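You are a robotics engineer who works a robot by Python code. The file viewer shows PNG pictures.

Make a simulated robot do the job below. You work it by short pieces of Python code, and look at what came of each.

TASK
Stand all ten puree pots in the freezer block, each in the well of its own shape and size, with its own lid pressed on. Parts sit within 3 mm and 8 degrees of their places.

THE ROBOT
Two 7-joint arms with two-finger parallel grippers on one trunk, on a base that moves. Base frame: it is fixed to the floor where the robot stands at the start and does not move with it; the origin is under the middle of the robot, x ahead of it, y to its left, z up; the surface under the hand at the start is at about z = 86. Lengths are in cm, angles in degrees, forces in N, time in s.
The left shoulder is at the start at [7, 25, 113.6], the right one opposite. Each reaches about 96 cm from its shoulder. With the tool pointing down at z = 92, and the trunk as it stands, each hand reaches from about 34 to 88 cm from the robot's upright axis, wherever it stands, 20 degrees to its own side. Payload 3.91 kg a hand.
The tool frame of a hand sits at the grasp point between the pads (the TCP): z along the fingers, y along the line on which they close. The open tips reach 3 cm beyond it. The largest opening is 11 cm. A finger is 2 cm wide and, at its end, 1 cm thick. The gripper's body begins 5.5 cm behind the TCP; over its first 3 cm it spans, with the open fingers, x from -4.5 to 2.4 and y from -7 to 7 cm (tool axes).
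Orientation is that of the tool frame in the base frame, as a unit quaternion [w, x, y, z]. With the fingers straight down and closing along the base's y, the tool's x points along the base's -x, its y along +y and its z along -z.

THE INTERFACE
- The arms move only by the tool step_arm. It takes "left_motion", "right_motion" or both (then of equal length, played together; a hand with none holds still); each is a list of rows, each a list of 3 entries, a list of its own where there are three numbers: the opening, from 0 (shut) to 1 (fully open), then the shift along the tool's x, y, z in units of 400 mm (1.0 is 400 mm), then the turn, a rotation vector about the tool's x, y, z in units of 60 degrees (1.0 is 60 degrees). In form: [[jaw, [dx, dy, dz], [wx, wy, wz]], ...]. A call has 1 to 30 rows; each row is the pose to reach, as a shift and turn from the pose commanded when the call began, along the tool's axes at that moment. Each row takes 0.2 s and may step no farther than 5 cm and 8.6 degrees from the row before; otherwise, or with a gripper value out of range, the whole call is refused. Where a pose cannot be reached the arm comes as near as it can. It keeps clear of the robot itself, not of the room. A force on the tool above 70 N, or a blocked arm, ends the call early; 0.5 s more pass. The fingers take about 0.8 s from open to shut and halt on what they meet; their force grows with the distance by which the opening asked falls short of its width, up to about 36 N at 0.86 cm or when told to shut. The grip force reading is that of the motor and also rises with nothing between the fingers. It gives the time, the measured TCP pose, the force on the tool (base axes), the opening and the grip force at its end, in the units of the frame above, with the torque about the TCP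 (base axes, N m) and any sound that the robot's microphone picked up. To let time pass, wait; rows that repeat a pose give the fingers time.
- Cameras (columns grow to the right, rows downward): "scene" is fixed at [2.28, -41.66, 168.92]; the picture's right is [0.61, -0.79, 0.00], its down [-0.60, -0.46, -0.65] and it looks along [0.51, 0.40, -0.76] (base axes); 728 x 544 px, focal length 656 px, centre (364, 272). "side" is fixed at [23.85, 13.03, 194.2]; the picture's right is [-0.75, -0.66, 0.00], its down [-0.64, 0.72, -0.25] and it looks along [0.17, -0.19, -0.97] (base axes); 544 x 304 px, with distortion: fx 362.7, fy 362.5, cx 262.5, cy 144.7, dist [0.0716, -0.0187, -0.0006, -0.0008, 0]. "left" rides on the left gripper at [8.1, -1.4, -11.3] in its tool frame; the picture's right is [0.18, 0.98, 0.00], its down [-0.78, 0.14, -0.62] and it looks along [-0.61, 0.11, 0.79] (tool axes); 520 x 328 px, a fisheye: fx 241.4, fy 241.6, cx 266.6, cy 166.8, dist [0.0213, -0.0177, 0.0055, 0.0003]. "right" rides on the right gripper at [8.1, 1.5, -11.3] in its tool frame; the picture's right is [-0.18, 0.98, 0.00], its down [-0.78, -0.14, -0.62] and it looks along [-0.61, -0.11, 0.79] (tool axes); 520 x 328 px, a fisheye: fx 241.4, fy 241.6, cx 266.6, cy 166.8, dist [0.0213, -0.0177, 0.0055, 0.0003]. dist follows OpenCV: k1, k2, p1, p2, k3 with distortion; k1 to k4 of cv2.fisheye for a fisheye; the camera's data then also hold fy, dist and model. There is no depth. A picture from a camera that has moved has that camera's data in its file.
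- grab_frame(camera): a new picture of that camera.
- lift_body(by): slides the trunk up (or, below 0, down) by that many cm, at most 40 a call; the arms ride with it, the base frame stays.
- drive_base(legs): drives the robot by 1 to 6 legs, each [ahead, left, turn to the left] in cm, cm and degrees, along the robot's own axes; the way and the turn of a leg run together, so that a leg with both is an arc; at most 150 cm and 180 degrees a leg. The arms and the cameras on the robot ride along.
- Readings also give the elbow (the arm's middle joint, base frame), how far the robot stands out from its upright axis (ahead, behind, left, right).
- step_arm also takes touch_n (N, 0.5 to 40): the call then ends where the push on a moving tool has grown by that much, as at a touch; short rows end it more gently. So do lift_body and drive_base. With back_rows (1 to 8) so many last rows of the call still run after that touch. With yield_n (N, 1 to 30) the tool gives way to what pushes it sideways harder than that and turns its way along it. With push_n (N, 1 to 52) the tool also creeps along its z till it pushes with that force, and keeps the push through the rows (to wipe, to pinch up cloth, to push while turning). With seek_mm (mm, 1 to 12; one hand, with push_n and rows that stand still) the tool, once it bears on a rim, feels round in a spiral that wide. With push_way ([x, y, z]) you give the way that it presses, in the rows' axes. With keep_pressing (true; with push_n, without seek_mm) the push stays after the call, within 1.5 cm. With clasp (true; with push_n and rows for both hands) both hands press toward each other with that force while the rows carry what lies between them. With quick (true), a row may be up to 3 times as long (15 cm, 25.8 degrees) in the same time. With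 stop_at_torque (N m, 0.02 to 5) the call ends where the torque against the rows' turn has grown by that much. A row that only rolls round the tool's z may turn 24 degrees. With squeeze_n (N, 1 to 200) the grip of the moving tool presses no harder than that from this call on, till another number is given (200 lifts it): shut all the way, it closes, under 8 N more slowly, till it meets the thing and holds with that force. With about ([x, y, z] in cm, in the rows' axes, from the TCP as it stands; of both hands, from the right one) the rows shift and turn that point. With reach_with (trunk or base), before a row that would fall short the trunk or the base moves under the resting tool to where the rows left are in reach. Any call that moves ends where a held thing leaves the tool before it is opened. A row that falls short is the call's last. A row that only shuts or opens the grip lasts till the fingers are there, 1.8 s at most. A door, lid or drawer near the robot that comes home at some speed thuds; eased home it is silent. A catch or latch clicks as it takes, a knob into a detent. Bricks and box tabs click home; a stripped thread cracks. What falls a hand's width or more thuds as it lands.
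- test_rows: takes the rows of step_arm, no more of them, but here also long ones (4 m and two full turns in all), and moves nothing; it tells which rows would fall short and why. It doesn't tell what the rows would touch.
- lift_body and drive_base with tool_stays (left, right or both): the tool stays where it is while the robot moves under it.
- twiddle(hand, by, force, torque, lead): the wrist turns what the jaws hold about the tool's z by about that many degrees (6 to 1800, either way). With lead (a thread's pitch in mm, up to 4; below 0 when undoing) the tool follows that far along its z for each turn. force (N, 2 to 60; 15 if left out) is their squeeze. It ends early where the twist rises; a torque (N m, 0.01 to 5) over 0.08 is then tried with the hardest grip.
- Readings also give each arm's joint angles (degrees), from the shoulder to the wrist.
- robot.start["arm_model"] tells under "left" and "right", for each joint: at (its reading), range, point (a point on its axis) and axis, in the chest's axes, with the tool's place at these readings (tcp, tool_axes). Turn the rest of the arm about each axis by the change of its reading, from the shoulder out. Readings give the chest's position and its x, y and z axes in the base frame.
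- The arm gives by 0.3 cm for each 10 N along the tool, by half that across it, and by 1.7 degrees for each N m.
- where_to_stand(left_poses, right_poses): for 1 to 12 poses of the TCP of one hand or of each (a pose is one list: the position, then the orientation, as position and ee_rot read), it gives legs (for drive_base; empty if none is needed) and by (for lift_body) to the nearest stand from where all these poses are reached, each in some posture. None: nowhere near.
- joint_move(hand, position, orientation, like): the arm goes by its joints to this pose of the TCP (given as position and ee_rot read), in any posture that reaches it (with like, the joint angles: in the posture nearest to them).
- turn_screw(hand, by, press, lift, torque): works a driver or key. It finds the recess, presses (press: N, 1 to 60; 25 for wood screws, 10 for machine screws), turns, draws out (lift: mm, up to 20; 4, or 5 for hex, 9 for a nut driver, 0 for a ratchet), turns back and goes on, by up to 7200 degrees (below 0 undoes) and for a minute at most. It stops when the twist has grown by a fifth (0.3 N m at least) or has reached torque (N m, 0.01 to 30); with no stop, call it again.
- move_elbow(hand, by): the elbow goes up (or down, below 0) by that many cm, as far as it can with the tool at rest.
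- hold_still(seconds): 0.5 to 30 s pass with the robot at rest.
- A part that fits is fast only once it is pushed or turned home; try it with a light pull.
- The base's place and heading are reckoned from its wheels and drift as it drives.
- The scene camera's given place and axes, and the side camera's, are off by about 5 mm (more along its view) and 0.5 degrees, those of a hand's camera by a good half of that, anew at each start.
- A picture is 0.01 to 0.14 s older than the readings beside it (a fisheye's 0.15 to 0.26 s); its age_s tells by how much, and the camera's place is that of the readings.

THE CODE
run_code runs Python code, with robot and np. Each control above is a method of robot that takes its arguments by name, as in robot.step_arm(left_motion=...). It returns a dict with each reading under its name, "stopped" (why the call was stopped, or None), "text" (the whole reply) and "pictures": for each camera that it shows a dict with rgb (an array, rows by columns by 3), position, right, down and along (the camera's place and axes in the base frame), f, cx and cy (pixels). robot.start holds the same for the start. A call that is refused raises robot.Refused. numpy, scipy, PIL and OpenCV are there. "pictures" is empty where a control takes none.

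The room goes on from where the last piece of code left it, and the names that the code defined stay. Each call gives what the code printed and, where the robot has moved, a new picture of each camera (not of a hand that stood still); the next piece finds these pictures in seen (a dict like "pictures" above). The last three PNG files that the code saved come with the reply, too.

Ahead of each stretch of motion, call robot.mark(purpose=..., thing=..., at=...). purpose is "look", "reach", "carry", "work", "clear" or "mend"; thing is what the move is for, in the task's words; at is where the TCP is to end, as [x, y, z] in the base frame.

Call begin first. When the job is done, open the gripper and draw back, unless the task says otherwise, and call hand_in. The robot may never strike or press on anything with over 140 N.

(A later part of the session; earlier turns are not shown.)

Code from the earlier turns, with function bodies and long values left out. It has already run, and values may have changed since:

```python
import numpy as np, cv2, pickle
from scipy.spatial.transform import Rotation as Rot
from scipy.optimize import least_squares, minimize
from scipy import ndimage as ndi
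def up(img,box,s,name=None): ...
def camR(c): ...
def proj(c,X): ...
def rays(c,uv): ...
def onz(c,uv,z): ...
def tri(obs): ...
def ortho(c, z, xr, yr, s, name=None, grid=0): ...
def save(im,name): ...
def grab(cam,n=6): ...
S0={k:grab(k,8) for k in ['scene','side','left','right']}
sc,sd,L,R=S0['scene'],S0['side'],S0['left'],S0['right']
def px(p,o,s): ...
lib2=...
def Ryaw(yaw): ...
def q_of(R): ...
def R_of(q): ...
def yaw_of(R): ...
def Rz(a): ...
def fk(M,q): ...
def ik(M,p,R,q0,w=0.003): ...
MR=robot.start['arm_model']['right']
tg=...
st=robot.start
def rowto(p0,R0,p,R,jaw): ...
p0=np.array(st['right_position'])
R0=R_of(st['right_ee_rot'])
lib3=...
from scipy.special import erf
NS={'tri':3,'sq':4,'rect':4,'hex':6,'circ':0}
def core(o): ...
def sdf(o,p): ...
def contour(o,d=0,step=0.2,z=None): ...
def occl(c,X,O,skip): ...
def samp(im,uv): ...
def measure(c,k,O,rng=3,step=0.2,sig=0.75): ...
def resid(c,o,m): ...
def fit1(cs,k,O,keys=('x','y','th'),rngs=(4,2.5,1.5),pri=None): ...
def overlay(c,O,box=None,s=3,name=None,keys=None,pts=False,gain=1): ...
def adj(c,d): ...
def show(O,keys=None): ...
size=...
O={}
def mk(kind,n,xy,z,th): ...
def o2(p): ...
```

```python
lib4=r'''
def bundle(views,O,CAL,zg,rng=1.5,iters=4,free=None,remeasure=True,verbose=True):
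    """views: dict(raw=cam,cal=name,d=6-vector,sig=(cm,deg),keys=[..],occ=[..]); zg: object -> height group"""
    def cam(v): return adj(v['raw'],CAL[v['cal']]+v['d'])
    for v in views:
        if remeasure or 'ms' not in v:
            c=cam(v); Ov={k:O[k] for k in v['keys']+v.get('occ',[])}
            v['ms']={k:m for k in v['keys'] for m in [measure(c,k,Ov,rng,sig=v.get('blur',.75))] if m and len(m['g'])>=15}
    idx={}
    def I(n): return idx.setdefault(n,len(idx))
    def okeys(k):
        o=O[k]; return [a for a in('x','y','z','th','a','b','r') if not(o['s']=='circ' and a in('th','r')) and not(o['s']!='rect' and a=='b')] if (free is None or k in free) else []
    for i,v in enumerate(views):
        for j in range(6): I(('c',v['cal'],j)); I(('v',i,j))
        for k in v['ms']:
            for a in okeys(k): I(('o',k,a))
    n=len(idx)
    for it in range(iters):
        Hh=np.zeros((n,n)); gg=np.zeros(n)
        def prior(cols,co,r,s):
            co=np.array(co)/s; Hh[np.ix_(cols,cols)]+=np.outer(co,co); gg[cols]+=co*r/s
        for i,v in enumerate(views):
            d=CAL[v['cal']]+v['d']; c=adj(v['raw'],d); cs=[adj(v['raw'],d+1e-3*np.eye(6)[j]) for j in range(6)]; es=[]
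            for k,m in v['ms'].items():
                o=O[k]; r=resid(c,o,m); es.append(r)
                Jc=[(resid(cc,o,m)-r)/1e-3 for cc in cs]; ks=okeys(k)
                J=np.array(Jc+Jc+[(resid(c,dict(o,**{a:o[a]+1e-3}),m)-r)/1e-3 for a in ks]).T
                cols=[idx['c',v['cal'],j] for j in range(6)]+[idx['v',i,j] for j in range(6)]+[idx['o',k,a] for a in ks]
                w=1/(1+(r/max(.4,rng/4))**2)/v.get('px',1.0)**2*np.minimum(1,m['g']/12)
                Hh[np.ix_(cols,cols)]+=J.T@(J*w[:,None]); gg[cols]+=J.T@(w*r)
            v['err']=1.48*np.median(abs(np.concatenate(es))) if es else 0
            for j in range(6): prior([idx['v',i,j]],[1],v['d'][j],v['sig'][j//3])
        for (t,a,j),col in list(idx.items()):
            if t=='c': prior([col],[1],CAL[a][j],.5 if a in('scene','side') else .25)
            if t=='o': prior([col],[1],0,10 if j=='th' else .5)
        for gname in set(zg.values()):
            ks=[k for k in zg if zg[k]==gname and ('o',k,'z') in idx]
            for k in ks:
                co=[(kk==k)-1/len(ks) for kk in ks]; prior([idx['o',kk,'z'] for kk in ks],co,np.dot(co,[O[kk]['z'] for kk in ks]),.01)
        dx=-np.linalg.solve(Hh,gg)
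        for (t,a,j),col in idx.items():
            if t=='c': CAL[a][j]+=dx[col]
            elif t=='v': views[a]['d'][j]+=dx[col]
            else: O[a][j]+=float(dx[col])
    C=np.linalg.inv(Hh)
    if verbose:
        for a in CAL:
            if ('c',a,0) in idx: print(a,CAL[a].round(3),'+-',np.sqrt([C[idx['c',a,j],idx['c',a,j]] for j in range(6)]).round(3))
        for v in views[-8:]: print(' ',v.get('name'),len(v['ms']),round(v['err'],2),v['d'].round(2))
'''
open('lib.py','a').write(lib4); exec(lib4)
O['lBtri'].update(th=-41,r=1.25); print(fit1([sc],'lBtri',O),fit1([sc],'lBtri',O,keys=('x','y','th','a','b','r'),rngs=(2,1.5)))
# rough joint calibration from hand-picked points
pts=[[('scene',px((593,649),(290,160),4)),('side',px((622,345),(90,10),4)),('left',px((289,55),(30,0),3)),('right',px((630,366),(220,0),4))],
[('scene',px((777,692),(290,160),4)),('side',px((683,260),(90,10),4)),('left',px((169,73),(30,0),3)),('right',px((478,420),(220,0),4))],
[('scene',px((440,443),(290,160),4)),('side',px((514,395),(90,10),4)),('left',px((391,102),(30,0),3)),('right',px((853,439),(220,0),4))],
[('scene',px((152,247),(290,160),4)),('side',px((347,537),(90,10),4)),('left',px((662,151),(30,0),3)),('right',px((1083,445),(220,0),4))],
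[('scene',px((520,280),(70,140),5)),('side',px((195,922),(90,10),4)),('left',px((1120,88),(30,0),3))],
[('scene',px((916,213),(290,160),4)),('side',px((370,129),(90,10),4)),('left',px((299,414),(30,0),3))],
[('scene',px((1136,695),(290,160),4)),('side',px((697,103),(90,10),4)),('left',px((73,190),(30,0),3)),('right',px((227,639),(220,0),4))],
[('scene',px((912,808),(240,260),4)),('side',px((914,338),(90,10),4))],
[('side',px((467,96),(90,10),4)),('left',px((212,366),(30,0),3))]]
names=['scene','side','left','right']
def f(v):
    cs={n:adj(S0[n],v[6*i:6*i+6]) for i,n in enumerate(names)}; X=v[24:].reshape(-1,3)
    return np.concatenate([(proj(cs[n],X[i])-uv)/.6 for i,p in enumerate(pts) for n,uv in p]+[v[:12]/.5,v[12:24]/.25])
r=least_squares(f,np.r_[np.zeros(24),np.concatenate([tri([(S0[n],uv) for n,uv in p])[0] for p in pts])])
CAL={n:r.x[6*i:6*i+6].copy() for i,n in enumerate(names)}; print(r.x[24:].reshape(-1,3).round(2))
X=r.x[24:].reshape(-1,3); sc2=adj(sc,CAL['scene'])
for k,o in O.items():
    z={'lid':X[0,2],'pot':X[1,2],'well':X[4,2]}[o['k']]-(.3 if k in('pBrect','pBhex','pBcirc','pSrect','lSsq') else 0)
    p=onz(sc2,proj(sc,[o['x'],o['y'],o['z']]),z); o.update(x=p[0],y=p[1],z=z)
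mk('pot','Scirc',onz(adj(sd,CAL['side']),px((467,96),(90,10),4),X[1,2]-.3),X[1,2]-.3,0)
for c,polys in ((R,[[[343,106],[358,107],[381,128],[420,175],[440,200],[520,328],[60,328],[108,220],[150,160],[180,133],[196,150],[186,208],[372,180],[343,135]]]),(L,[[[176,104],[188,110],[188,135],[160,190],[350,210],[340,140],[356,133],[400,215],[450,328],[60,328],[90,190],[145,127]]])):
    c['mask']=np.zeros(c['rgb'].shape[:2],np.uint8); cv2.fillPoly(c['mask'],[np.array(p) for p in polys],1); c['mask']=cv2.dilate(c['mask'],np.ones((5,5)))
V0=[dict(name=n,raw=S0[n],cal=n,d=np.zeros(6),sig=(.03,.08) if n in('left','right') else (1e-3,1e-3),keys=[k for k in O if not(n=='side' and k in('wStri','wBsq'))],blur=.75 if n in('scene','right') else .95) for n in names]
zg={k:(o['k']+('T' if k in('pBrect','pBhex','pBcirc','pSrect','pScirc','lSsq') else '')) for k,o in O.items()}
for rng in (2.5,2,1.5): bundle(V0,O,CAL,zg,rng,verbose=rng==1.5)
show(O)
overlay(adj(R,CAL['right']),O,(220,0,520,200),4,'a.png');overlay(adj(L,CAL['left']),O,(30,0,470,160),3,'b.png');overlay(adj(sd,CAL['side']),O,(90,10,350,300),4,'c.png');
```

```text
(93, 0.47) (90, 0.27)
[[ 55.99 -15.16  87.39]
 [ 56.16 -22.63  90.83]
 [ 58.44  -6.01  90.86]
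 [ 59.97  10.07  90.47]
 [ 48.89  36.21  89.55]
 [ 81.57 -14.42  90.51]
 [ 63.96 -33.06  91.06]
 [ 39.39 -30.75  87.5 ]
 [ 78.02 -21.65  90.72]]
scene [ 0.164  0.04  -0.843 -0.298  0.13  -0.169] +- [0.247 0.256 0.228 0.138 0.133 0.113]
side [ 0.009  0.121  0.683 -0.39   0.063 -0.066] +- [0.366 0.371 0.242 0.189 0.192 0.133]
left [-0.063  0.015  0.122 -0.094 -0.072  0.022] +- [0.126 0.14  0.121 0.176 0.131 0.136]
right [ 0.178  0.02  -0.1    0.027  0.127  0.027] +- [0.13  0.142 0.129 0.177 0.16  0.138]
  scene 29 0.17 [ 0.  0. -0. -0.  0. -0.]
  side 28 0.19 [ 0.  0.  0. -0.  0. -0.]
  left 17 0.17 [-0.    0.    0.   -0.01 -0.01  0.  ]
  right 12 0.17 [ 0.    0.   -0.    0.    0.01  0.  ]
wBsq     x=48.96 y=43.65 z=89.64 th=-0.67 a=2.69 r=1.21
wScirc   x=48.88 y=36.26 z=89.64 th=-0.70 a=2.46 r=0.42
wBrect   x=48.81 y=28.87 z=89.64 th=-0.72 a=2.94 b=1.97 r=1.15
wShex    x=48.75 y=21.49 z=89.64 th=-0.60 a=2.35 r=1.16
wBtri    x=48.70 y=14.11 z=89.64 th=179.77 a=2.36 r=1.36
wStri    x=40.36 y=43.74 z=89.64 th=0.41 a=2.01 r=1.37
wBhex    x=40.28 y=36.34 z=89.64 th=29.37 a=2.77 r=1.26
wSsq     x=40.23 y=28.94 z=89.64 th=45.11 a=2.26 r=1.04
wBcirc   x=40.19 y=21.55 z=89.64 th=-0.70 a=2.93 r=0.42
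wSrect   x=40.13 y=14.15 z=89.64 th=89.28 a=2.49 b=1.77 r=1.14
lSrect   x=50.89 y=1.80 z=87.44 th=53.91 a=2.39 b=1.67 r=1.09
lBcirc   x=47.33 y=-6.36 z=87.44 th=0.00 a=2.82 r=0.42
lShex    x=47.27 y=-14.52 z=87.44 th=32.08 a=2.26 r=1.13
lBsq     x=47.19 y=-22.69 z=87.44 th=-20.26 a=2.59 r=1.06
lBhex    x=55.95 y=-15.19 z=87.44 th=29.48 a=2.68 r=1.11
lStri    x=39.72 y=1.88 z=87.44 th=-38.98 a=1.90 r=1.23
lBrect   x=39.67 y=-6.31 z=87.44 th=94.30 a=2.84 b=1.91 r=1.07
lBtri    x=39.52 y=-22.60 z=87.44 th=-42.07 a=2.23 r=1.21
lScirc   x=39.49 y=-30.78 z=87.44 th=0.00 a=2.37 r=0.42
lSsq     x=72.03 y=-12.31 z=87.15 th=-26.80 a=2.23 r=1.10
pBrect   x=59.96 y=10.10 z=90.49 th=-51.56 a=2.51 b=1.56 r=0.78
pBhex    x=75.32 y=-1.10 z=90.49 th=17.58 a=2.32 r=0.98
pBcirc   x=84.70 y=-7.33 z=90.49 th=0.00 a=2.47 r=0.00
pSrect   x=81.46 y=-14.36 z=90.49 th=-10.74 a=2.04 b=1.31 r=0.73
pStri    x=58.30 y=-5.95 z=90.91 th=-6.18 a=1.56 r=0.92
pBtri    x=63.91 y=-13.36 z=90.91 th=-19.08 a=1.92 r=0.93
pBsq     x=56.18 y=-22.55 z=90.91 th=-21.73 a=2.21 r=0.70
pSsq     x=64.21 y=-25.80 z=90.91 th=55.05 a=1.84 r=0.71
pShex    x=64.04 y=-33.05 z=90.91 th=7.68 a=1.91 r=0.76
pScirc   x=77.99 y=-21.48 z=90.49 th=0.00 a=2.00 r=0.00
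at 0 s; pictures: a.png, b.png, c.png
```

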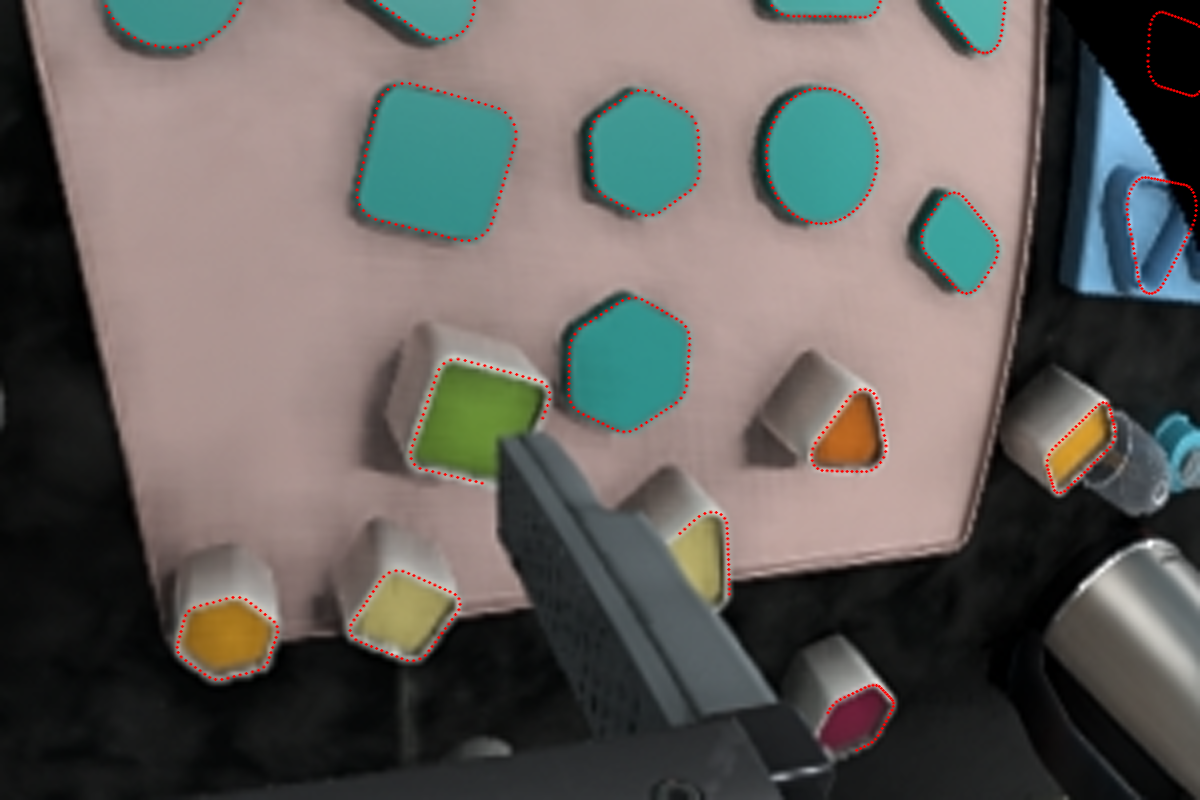

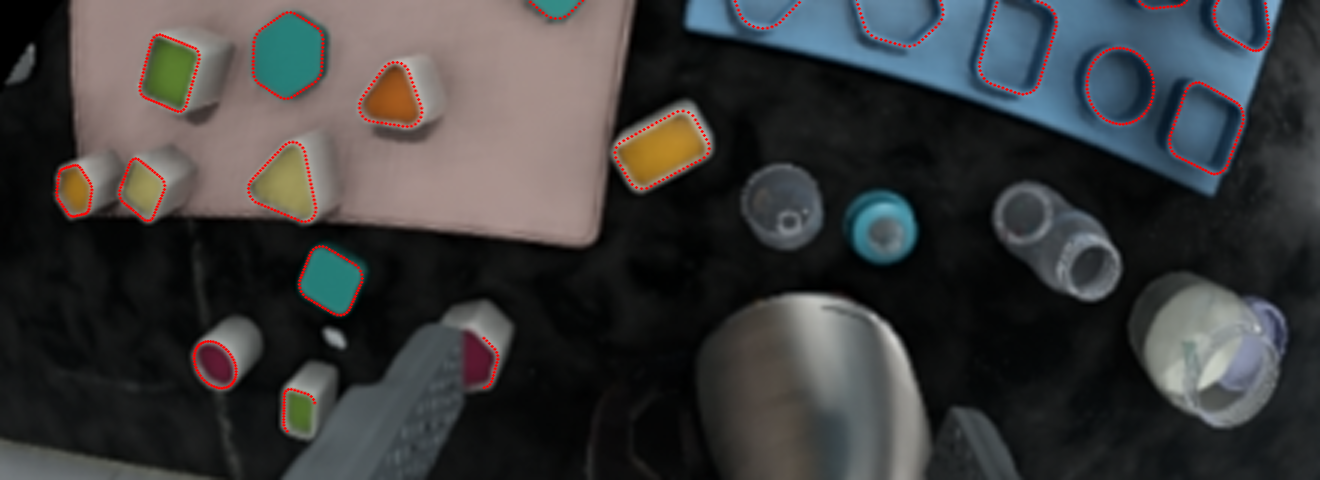

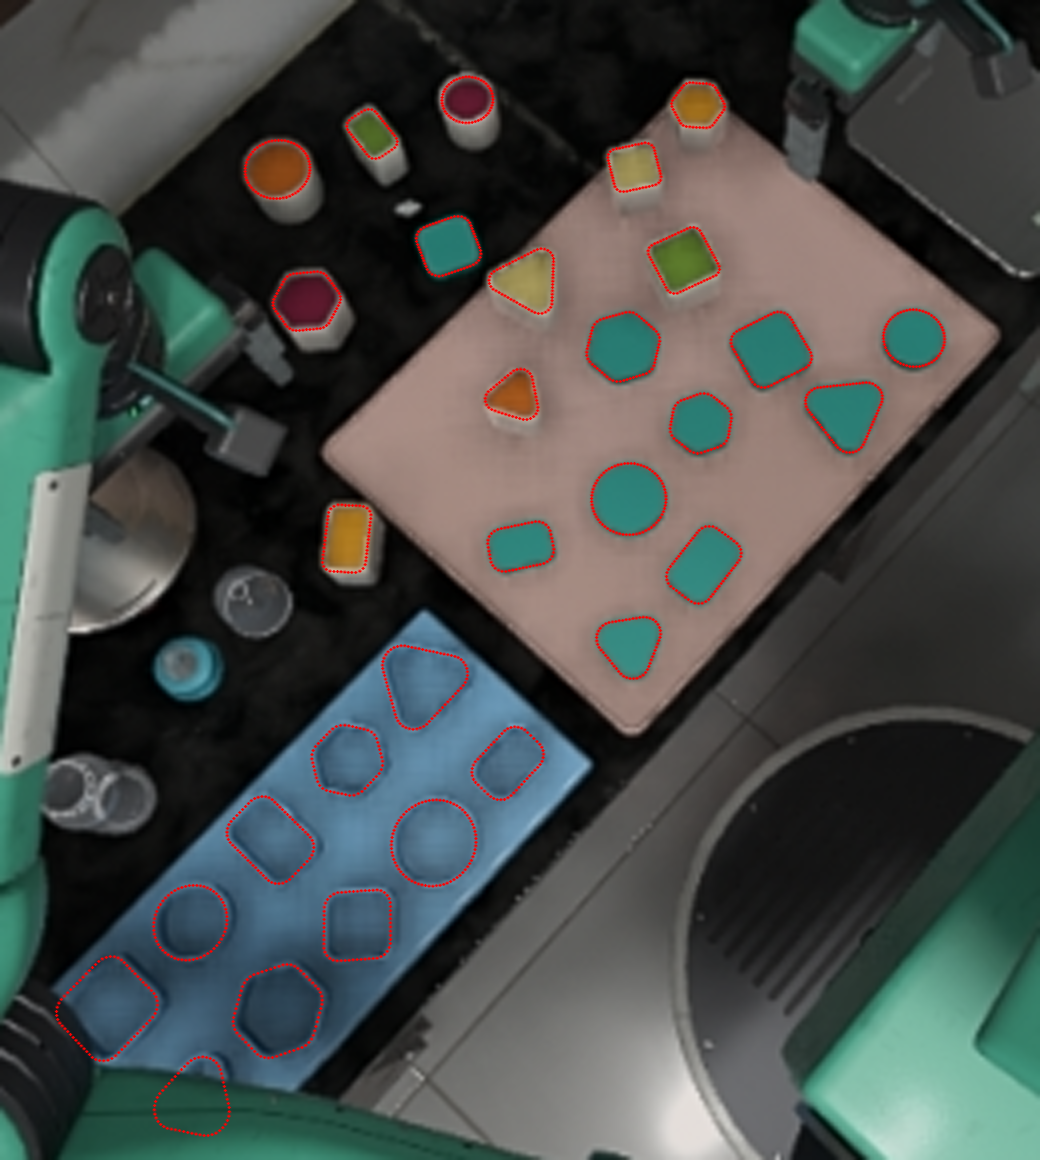

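```python
def zprofile(c,k,O,d,zs,side=1):
    o=O[k]; X,N=contour(o,d,.15); v=np.asarray(c['position'])-X; v[:,2]=0; v/=np.linalg.norm(v,axis=1,keepdims=True)
    ok=side*(v*N).sum(1)>.6
    return np.array([np.median(samp(c['rgb'],proj(c,X[ok]-[0,0,z])),0) for z in zs])
def edges(c,k,O,d,lo,hi,side=1):
    zs=np.arange(lo,hi,.02); p=ndi.gaussian_filter1d(zprofile(c,k,O,d,zs,side),3,axis=0,order=1); g=np.linalg.norm(p,axis=1)
    i=[j for j in range(1,len(g)-1) if g[j]>g[j-1] and g[j]>g[j+1] and g[j]>.35*g.max()]
    return [(round(float(zs[j]),2),round(float(g[j]),1)) for j in i]
sc2=adj(sc,CAL['scene']); R2=adj(R,CAL['right'])
for k in O:
    if k=='pScirc': continue
    if k[0]=='p': print(k,edges(sc2,k,O,.1,3,6))
    if k[0]=='l': print(k,edges(sc2,k,O,0,-.4,1.6))
    if k[0]=='w': print(k,'out',edges(sc2,k,O,.1,.8,3),'in',edges(sc2,k,O,-.1,.8,3,-1))
```

```text
wBsq out [(1.62, 3.1), (1.84, 2.2)] in [(1.7, 3.8)]
wScirc out [(1.62, 4.6)] in [(1.72, 2.8)]
wBrect out [(1.6, 5.6)] in [(1.7, 5.0)]
wShex out [(1.6, 6.1)] in [(1.68, 4.0)]
wBtri out [(1.56, 3.4)] in [(1.74, 5.0)]
wStri out [(1.62, 4.9), (1.96, 2.1)] in [(1.66, 3.9)]
wBhex out [(1.6, 4.5)] in [(1.74, 2.6)]
wSsq out [(1.62, 4.6)] in [(1.76, 2.9)]
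wBcirc out [(1.54, 6.1)] in [(1.76, 5.6)]
wSrect out [(1.6, 6.1)] in [(1.72, 4.5)]
lSrect [(0.04, 5.8), (0.92, 9.2)]
lBcirc [(-0.06, 4.2), (0.9, 8.6)]
lShex [(0.04, 4.7), (0.92, 7.4)]
lBsq [(0.04, 3.2), (0.86, 5.9)]
lBhex [(-0.02, 4.3), (0.9, 7.6)]
lStri [(-0.02, 4.9), (0.94, 7.5)]
lBrect [(-0.04, 4.5), (0.86, 5.9)]
lBtri [(-0.02, 3.9), (0.96, 5.7)]
lScirc [(0.04, 2.9), (0.88, 4.9)]
lSsq [(-0.02, 4.7), (1.18, 9.9)]
pBrect [(3.16, 1.4), (4.2, 2.2)]
pBhex [(4.12, 3.3)]
pBcirc [(4.14, 3.5)]
pSrect [(4.12, 5.3)]
pStri [(4.14, 2.6), (4.84, 1.7)]
pBtri [(4.16, 2.8)]
pBsq [(4.18, 3.4)]
pSsq [(4.12, 3.5)]
pShex [(4.1, 3.0)]
at 0 s; pictures: none, as the robot has not moved
```

```python
def drawpts(im,c,X,box,s,col=(255,0,0)):
    for p in (proj(c,X)-box[:2]+.5)*s-.5:
        if abs(p).max()<5000: cv2.circle(im,(int(p[0]*16),int(p[1]*16)),14,col,-1,cv2.LINE_AA,4)
def rectpts(x0,x1,y0,y1,z,n=30):
    t=np.linspace(0,1,n)[:,None]; C=np.array([[x0,y0,z],[x1,y0,z],[x1,y1,z],[x0,y1,z],[x0,y0,z]])
    return np.vstack([C[i]+t*(C[i+1]-C[i]) for i in range(4)])
sd2=adj(sd,CAL['side']); L2=adj(L,CAL['left'])
ims=[]
for c,box,s in ((sc2,(480,130,680,380),4),(sd2,(270,0,370,100),10)):
    im=up(c['rgb']*1.3,box,s).copy()
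    drawpts(im,c,p0+rectpts(-4.5,2.4,-7,7,-5.5)@R0.T,box,s); drawpts(im,c,p0+rectpts(-4.5,2.4,-7,7,-10)@R0.T,box,s,(255,255,0))
    for sg in(-1,1): drawpts(im,c,p0+rectpts(-1,1,5.5*sg,6.5*sg,3,8)@R0.T,box,s)
    ims.append(im)
save(np.hstack(ims),'a.png')
ims=[]
t=np.linspace(0,2*np.pi,80)
for c,box,s in ((sc2,(260,30,420,200),4),(L2,(210,70,370,240),4)):
    im=up(c['rgb']*1.5,box,s).copy()
    for z,r in ((87.5,7),(100,6),(107,4.6)): drawpts(im,c,np.c_[74.6+r*np.cos(t),21.9+r*np.sin(t),0*t+z],box,s)
    drawpts(im,c,np.c_[0*t+74.6,0*t+9.2,90+t*2.5],box,s,(255,255,0))
    ims.append(im)
save(np.hstack(ims),'b.png')
box=(90,80,450,260); im=up(R['rgb']*1.3,box,4).copy()
for sg in(-1,1):
    for z in (3,0,-3): drawpts(im,R2,p0+rectpts(-1,1,5.5*sg,6.5*sg,z,8)@R0.T,box,4)
save(im,'c.png')
```

```text
at 0 s; pictures: a.png, b.png, c.png
```

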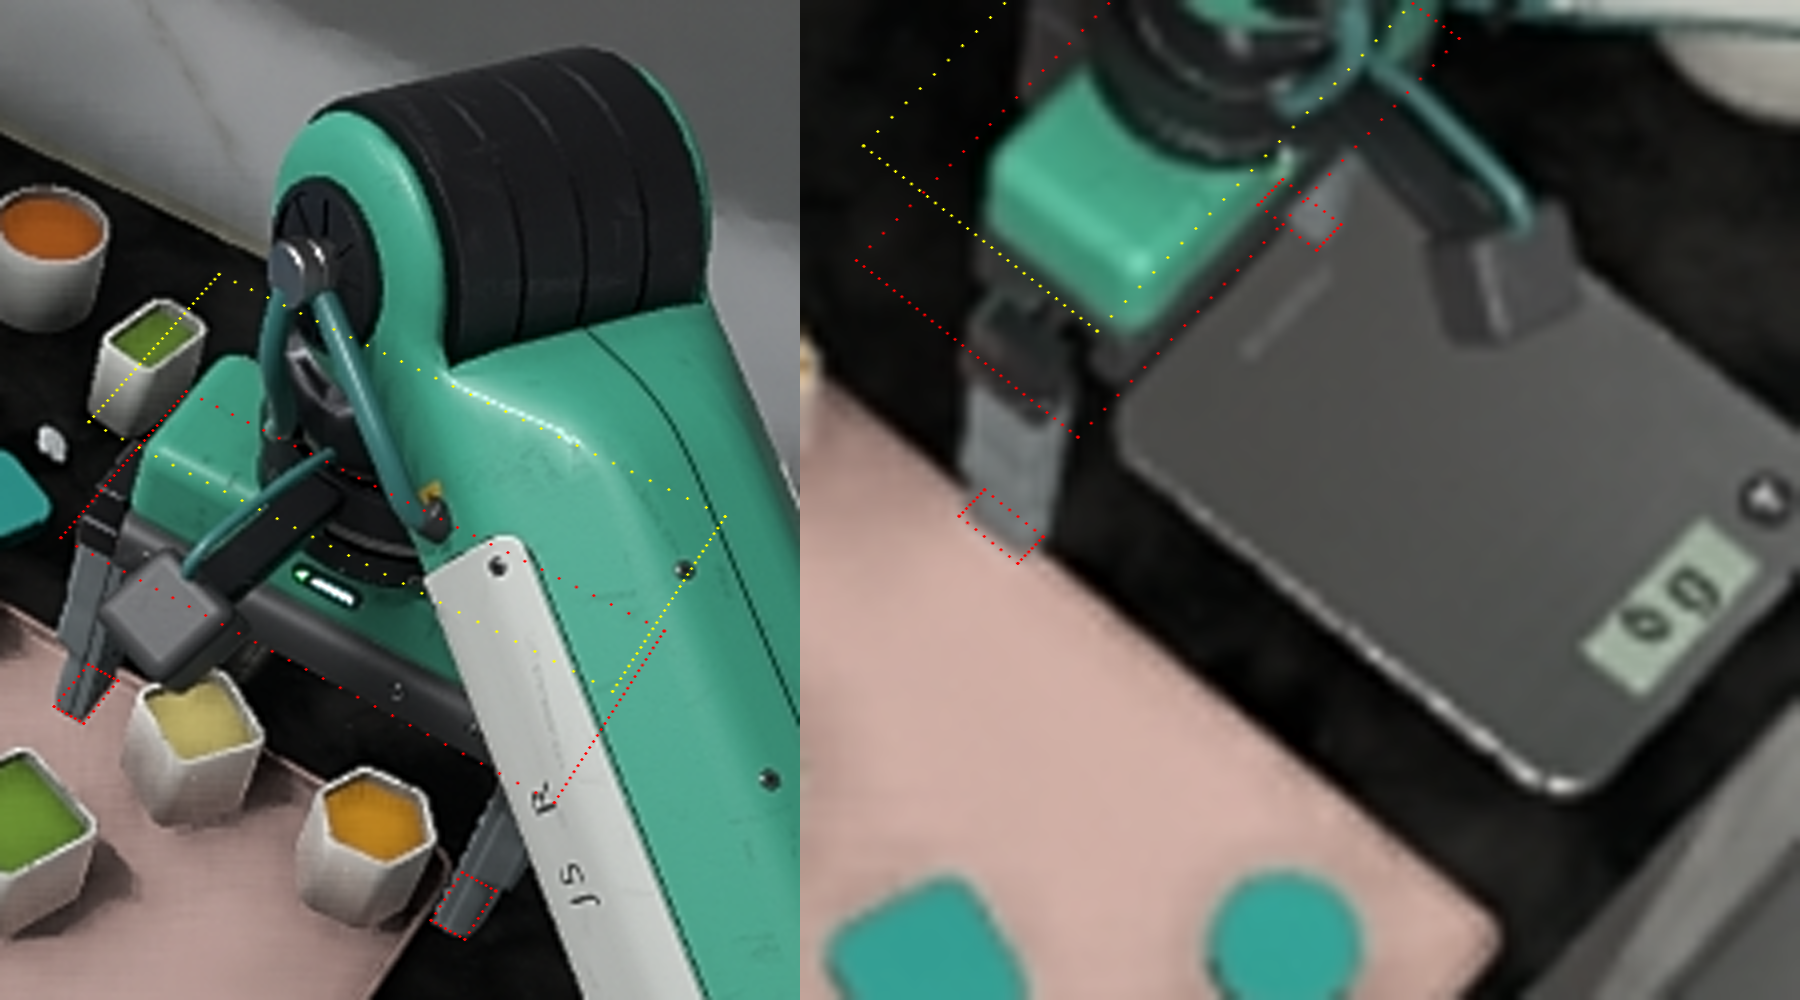

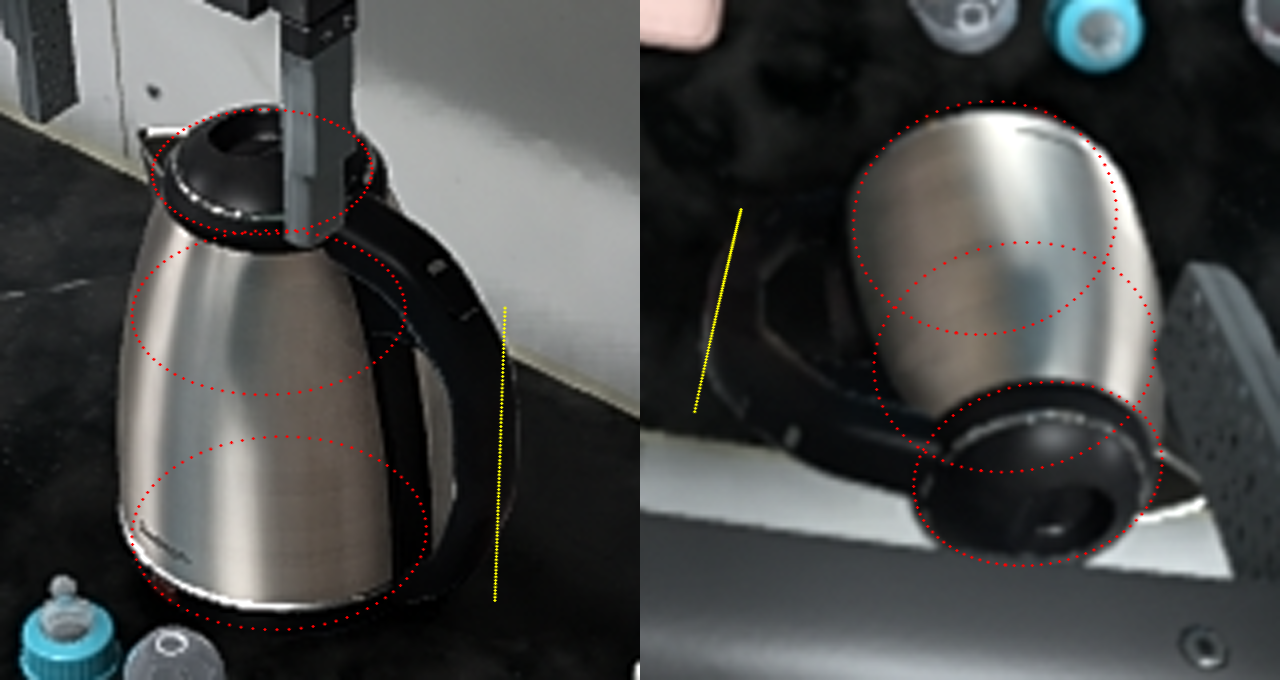

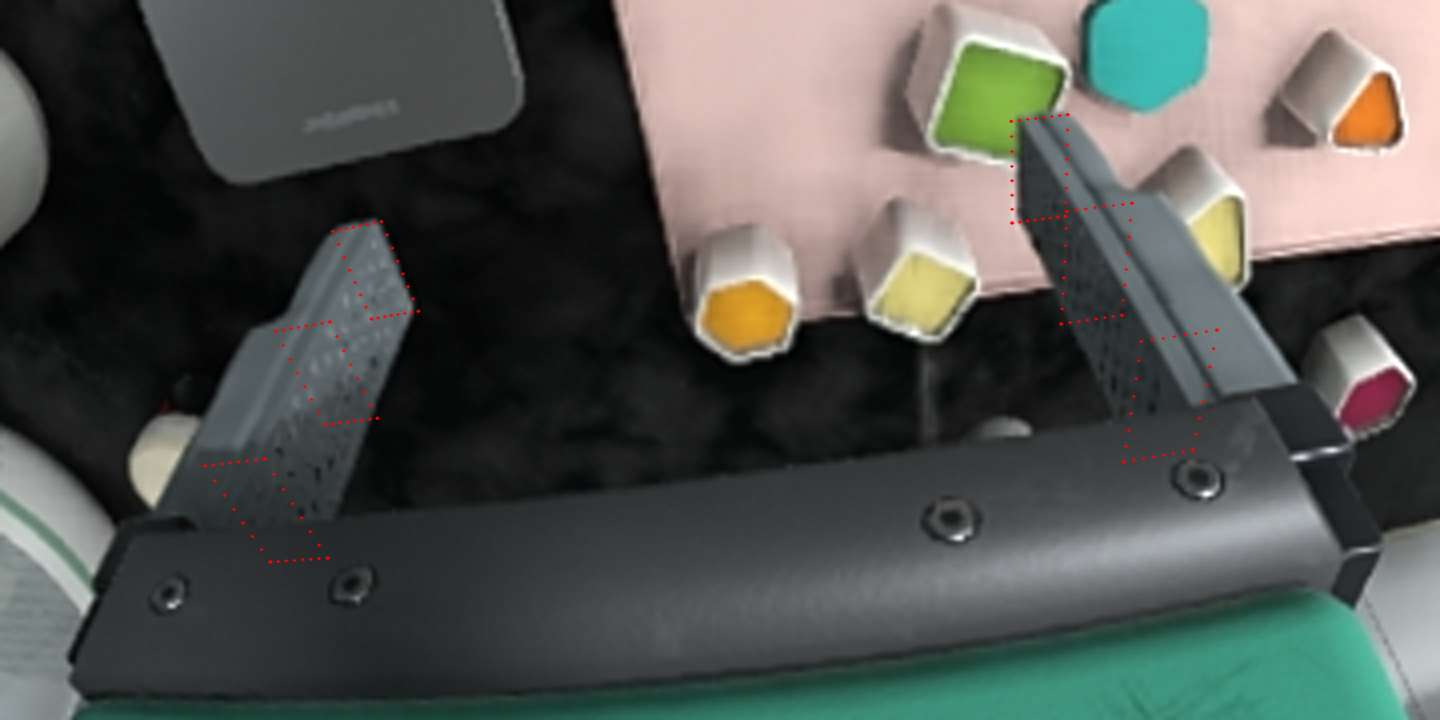

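```python
for k,o in O.items(): o['h']={'pot':4.15,'lid':.85,'well':1.65}[o['k']]
import copy
O0=copy.deepcopy(O); CAL0=copy.deepcopy(CAL)
pickle.dump((O0,CAL0,V0),open('start_fit.pkl','wb'))
robot.mark(purpose='reach',thing='large rectangular puree pot',at=[54.7,1.6,111])
r=robot.drive_base(legs=[[-2.2,7.85,28]]); print(r['text'])
if not r['stopped']:
    r=robot.lift_body(by=12,tool_stays='right'); print(r['text'])
last=r
```

```text
time_s: 2.1
left_position: [43.37, 46.12, 121.12]
left_ee_rot: [-0.001, -0.237, 0.972, 0.001]
left_ft_force: [-0.2, 0.6, 0.8]
left_torque: [-0.01, -0.02, 0.05]
left_grip_width: 11.0
left_finger_force: 0.0
left_joint angles: [106.0, 26.7, -72.9, 83.4, 102.6, -115.3, 61.7]
left_elbow: [14.52, 62.69, 124.25]
right_position: [54.59, 0.94, 111.09]
right_ee_rot: [-0.001, -0.237, 0.971, 0.001]
right_ft_force: [0.4, 1.1, -0.6]
right_torque: [0.01, 0.02, -0.01]
right_grip_width: 11.0
right_finger_force: 0.0
right_joint angles: [88.9, 60.0, -61.5, 113.5, -78.9, 115.2, -124.1]
right_elbow: [48.34, -31.88, 114.0]
trunk travel left (down, up): [-57.1, 36.9]
robot x, y, heading: [-3.65, 7.04, 27.4]
stands out: [65.5, 29.0, 49.4, 67.0]
chest position: [-3.57, 7.07, 113.57]
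chest axes: [[0.8882, 0.4595, -0.0038], [-0.4595, 0.8882, 0.0004], [0.0035, 0.0013, 1.0]]
time_s: 4.5
left_position: [43.45, 45.82, 133.2]
left_ee_rot: [-0.002, -0.237, 0.971, 0.001]
left_ft_force: [-0.2, -0.2, 0.3]
left_torque: [-0.01, 0.01, 0.01]
left_grip_width: 11.0
left_finger_force: 0.1
left_joint angles: [105.9, 26.7, -72.8, 83.4, 102.5, -115.4, 61.8]
left_elbow: [14.51, 63.01, 136.19]
right_position: [54.74, 0.87, 111.04]
right_ee_rot: [-0.001, -0.236, 0.972, 0.001]
right_ft_force: [-0.3, 0.9, 0.2]
right_torque: [-0.01, -0.02, -0.03]
right_grip_width: 11.0
right_finger_force: 0.0
right_joint angles: [77.2, 64.1, -67.1, 118.8, -89.5, 102.6, -126.4]
right_elbow: [46.59, -34.39, 122.12]
trunk travel left (down, up): [-69.1, 24.9]
robot x, y, heading: [-3.65, 7.04, 27.3]
stands out: [65.5, 29.0, 49.4, 68.3]
chest position: [-3.39, 7.12, 125.49]
chest axes: [[0.8885, 0.4589, -0.0039], [-0.4589, 0.8885, 0.0009], [0.0039, 0.001, 1.0]]
at 4 s; pictures: scene, right, left, side
```

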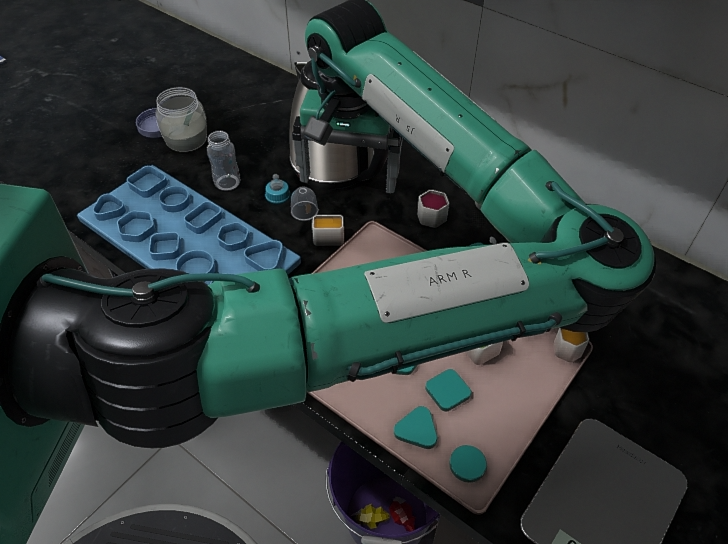

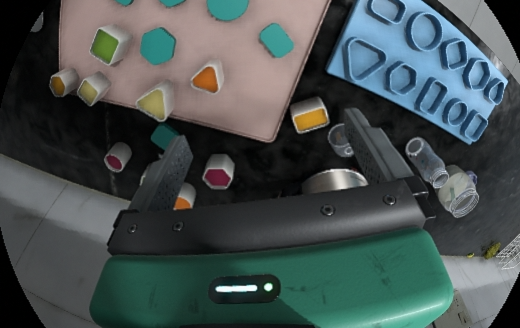

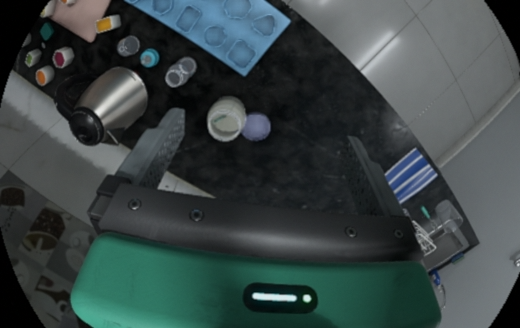

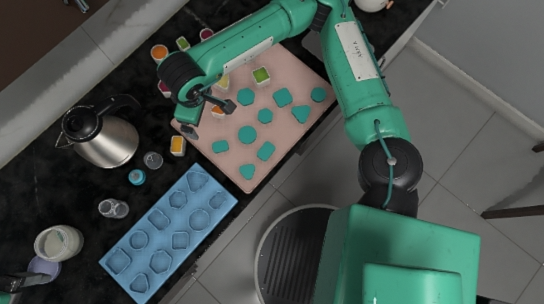

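```python
lib5=r'''
def pose(r=None):
    r=r or last; return np.array(r['right_position'],float),R_of(r['right_ee_rot'])
def handmask(c,p,R,w):
    m=np.zeros(c['rgb'].shape[:2],np.uint8)
    for sg in(-1,1):
        for (za,ta),(zb,tb) in (((3,1.05),(0,1.3)),((.2,1.5),(-5,1.7))):
            Q=np.array([[x,sg*(w/2+y),z] for x in(-1.03,1.03) for z,t in((za,ta),(zb,tb)) for y in(0,t)])
            cv2.fillConvexPoly(m,cv2.convexHull(np.round(proj(c,p+Q@R.T)).astype(np.int32)),1)
    cv2.fillPoly(m,[np.array([[108,212],[260,198],[420,176],[445,210],[520,328],[60,328]])],1)
    return cv2.dilate(m,np.ones((7,7)))
def snap(name,keys=None,occ=(),n=8):
    c=grab('right',n); p,R=pose(); w=last['right_grip_width']
    c['mask']=handmask(adj(c,CAL['right']),p,R,w)
    return dict(name=name,raw=c,cal='right',d=np.zeros(6),sig=(.03,.08),keys=list(keys if keys is not None else live),occ=list(occ),p=p,R=R,w=w)
def vcam(v,own=True): return adj(v['raw'],CAL[v['cal']]+(v['d'] if own else 0))
def sstep(t): t=np.clip(t,0,1); return t*t*(3-2*t)
def plan(vias,yaw,width=None,rad=4.,vmax=4.6,acc=1.4,rot=(0,1),jw=(0,1),Rt=None,p0R0=None):
    p0,R0=p0R0 or pose(); Pp=[p0]+[np.array(v,float) for v in vias]; D=[Pp[0]]
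    rads=list(rad) if np.ndim(rad) else [rad]*len(Pp)
    for i in range(1,len(Pp)-1):
        a,b=Pp[i-1]-Pp[i],Pp[i+1]-Pp[i]; la,lb=np.linalg.norm(a),np.linalg.norm(b); ra,rb=rads[i-1] if np.ndim(rads[i-1]) else (rads[i-1],)*2
        A=Pp[i]+a/la*min(ra,la*(.95 if i==1 else .5)); B=Pp[i]+b/lb*min(rb,lb*(.95 if i==len(Pp)-2 else .5))
        D+=list(np.linspace(D[-1],A,40)[1:]); t=np.linspace(0,1,30)[1:,None]; D+=list((1-t)**2*A+2*t*(1-t)*Pp[i]+t*t*B)
    D=np.array(D+list(np.linspace(D[-1],Pp[-1],40)[1:])); s=np.r_[0,np.cumsum(np.linalg.norm(np.diff(D,axis=0),axis=1)+1e-9)]
    S=np.linspace(0,s[-1],600); D=np.stack([np.interp(S,s,D[:,i]) for i in range(3)],1); ds=S[1]
    T=np.gradient(D,ds,axis=0); kap=ndi.uniform_filter1d(np.linalg.norm(np.gradient(T,ds,axis=0),axis=1),15)
    v=np.minimum(vmax,np.sqrt(1.6*acc/np.maximum(kap,1e-6))); v[0]=v[-1]=0
    for i in range(1,600): v[i]=min(v[i],np.sqrt(v[i-1]**2+2*acc*ds))
    for i in range(598,-1,-1): v[i]=min(v[i],np.sqrt(v[i+1]**2+2*acc*ds))
    tt=np.r_[0,np.cumsum(2*ds/(v[1:]+v[:-1]))]
    R1=Ryaw(yaw) if Rt is None else Rt; rv=np.degrees(Rot.from_matrix(R0.T@R1).as_rotvec())
    n=int(np.ceil(max(tt[-1],np.linalg.norm(rv)*1.25/8.3/(rot[1]-rot[0]),2)))
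    u=np.arange(1,n+1)/n; Q=np.stack([np.interp(u*tt[-1],tt,D[:,i]) for i in range(3)],1)
    x=np.clip((u-rot[0])/(rot[1]-rot[0]),0,1); fr=np.where(x<.2,x*x/.32,np.where(x>.8,1-(1-x)**2/.32,(x-.1)/.8))
    j0=JAW[0]; j1=j0 if width is None else width/11
    jj=j0+(j1-j0)*np.clip((u-jw[0])/(jw[1]-jw[0]),0,1)
    return [[float(jj[i]),[float(e) for e in R0.T@(Q[i]-p0)/40],[float(e) for e in rv*fr[i]/60]] for i in range(n)],Q
def brief(r):
    p,R=pose(r); extra=[l for l in r['text'].split('\n') if not l.startswith(('time_s','left_','right_','trunk','robot x','stands','chest'))]
    print('t',r['time_s'],'p',p,'yaw %.2f'%yaw_of(R),'tilt',np.degrees(R[:2,2]).round(2),'F',r['right_ft_force'],'T',r['right_torque'],'w',r['right_grip_width'],'gf',r['right_finger_force'],'q',np.round(r['right_joint angles']).astype(int),'STOP' if r['stopped'] else '',r['stopped'] or '',extra)
def run(rows,**kw):
    global last
    last=robot.step_arm(right_motion=rows,**kw); JAW[0]=rows[-1][0]; brief(last); return last
def go(vias,yaw,width=None,kw={},**a):
    rows,Q=plan(vias,yaw,width,**a)
    t=robot.test_rows(right_motion=rows)['text']
    assert 'every row is in reach' in t,t
    return run(rows,**kw)
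def mark(purpose,thing,at): robot.mark(purpose=purpose,thing=thing,at=[round(float(e),1) for e in at])
def words(n): return {'B':'large ','S':'small '}[n[0]]+dict(sq='square',rect='rectangular',tri='triangular',hex='hexagonal',circ='round')[n[1:]]
'''
open('lib.py','a').write(lib5); exec(lib5)
JAW=[1.0]; live=list(O)
for v in V0: v['sig']=(.6,.6)
V=list(V0)
v=snap('stand'); V.append(v)
for rng in (5,2.5,1.5): bundle(V,O,CAL,zg,rng,verbose=rng==1.5,remeasure=rng<5)
show(O,['pBrect','wBrect','wBsq','pShex','lBhex'])
overlay(vcam(v),O,(0,0,520,220),3,'a.png');
```

```text
scene [-0.039 -0.007 -0.295 -0.15   0.173  0.008] +- [0.402 0.4   0.402 0.389 0.389 0.388]
side [ 0.043  0.1    0.457 -0.085  0.026  0.09 ] +- [0.429 0.431 0.404 0.397 0.397 0.389]
left [-0.059 -0.02   0.022 -0.045 -0.036  0.025] +- [0.232 0.232 0.232 0.234 0.232 0.232]
right [ 0.15   0.093 -0.009  0.064  0.115 -0.081] +- [0.104 0.118 0.114 0.155 0.127 0.139]
  scene 29 0.16 [-0.06 -0.01 -0.42 -0.22  0.25  0.01]
  side 28 0.21 [ 0.06  0.14  0.66 -0.12  0.04  0.13]
  left 16 0.18 [-0.34 -0.12  0.13 -0.26 -0.2   0.15]
  right 12 0.17 [-0.1  -0.05 -0.11  0.02 -0.19  0.28]
  stand 22 0.17 [ 0.    0.    0.    0.01  0.02 -0.01]
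wBsq     x=49.19 y=43.14 z=89.73 th=-0.84 a=2.66 r=1.14
wBrect   x=48.99 y=28.44 z=89.73 th=-0.87 a=2.90 b=1.97 r=1.09
lBhex    x=55.94 y=-15.46 z=87.52 th=29.27 a=2.67 r=1.07
pBrect   x=60.04 y=9.71 z=90.57 th=-51.70 a=2.49 b=1.54 r=0.71
pShex    x=63.94 y=-33.31 z=90.97 th=7.12 a=1.90 r=0.78
at 4 s; pictures: a.png
```

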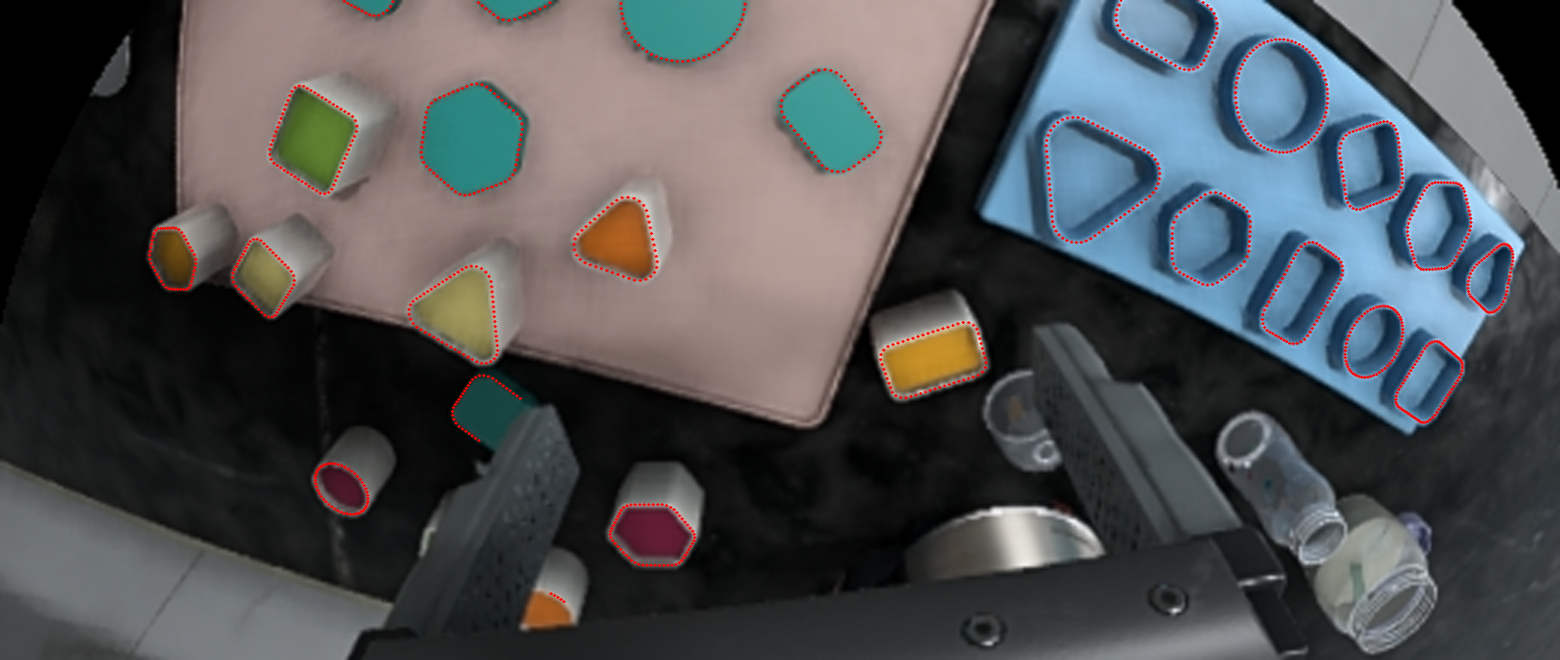

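```python
o=O['pBrect']; yaw=o['th']
mark('reach','large rectangular puree pot',[o['x'],o['y'],o['z']+1.2])
go([[o['x'],o['y'],o['z']+10],[o['x'],o['y'],o['z']+4.5]],yaw,5.2,rad=6)
v=snap('h_pBrect'); V.append(v)
for rng in (5,2.5,1.5): bundle(V,O,CAL,zg,rng,verbose=rng==1.5,remeasure=rng<5)
show(O,['pBrect','wBrect','wBsq','pShex','lBhex'])
overlay(vcam(v),O,(0,0,520,220),3,'a.png');overlay(vcam(v),O,(200,50,340,190),8,'b.png',pts=True);
```

```text
t 7.9 p [59.9   9.88 95.17] yaw -51.44 tilt [0. 0.] F [0.3, -0.3, -0.2] T [0.02, 0.02, 0.0] w 5.17 gf 0.0 q [  64   49  -72  102 -107   91  -51]   ["right joints allow a turn about the tool's z of: [230.0, -120.0]"]
scene [-0.07  -0.069 -0.171 -0.154  0.163  0.018] +- [0.399 0.397 0.397 0.388 0.388 0.387]
side [ 0.011  0.102  0.554 -0.097  0.019  0.088] +- [0.427 0.427 0.4   0.396 0.396 0.389]
left [-0.047 -0.02   0.023 -0.041 -0.033  0.024] +- [0.231 0.232 0.232 0.234 0.232 0.232]
right [ 0.232  0.139 -0.003  0.067  0.196 -0.085] +- [0.065 0.075 0.097 0.111 0.112 0.125]
  scene 29 0.17 [-0.1  -0.1  -0.25 -0.22  0.24  0.03]
  side 28 0.21 [ 0.02  0.15  0.8  -0.14  0.03  0.13]
  left 16 0.18 [-0.27 -0.11  0.14 -0.24 -0.19  0.14]
  right 12 0.17 [ 0.06 -0.07 -0.14  0.06 -0.27  0.29]
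  stand 22 0.18 [ 0.    0.   -0.01  0.01 -0.01  0.01]
  h_pBrect 9 0.19 [ 0.   -0.    0.01 -0.    0.03 -0.02]
wBsq     x=49.17 y=43.09 z=89.92 th=-0.81 a=2.64 r=1.13
wBrect   x=48.97 y=28.45 z=89.92 th=-0.87 a=2.89 b=1.96 r=1.09
lBhex    x=55.90 y=-15.27 z=87.68 th=29.30 a=2.66 r=1.07
pBrect   x=60.01 y=9.81 z=90.69 th=-51.49 a=2.46 b=1.53 r=0.64
pShex    x=63.88 y=-33.06 z=91.10 th=7.07 a=1.90 r=0.76
at 8 s; pictures: scene, right, side, a.png, b.png
```

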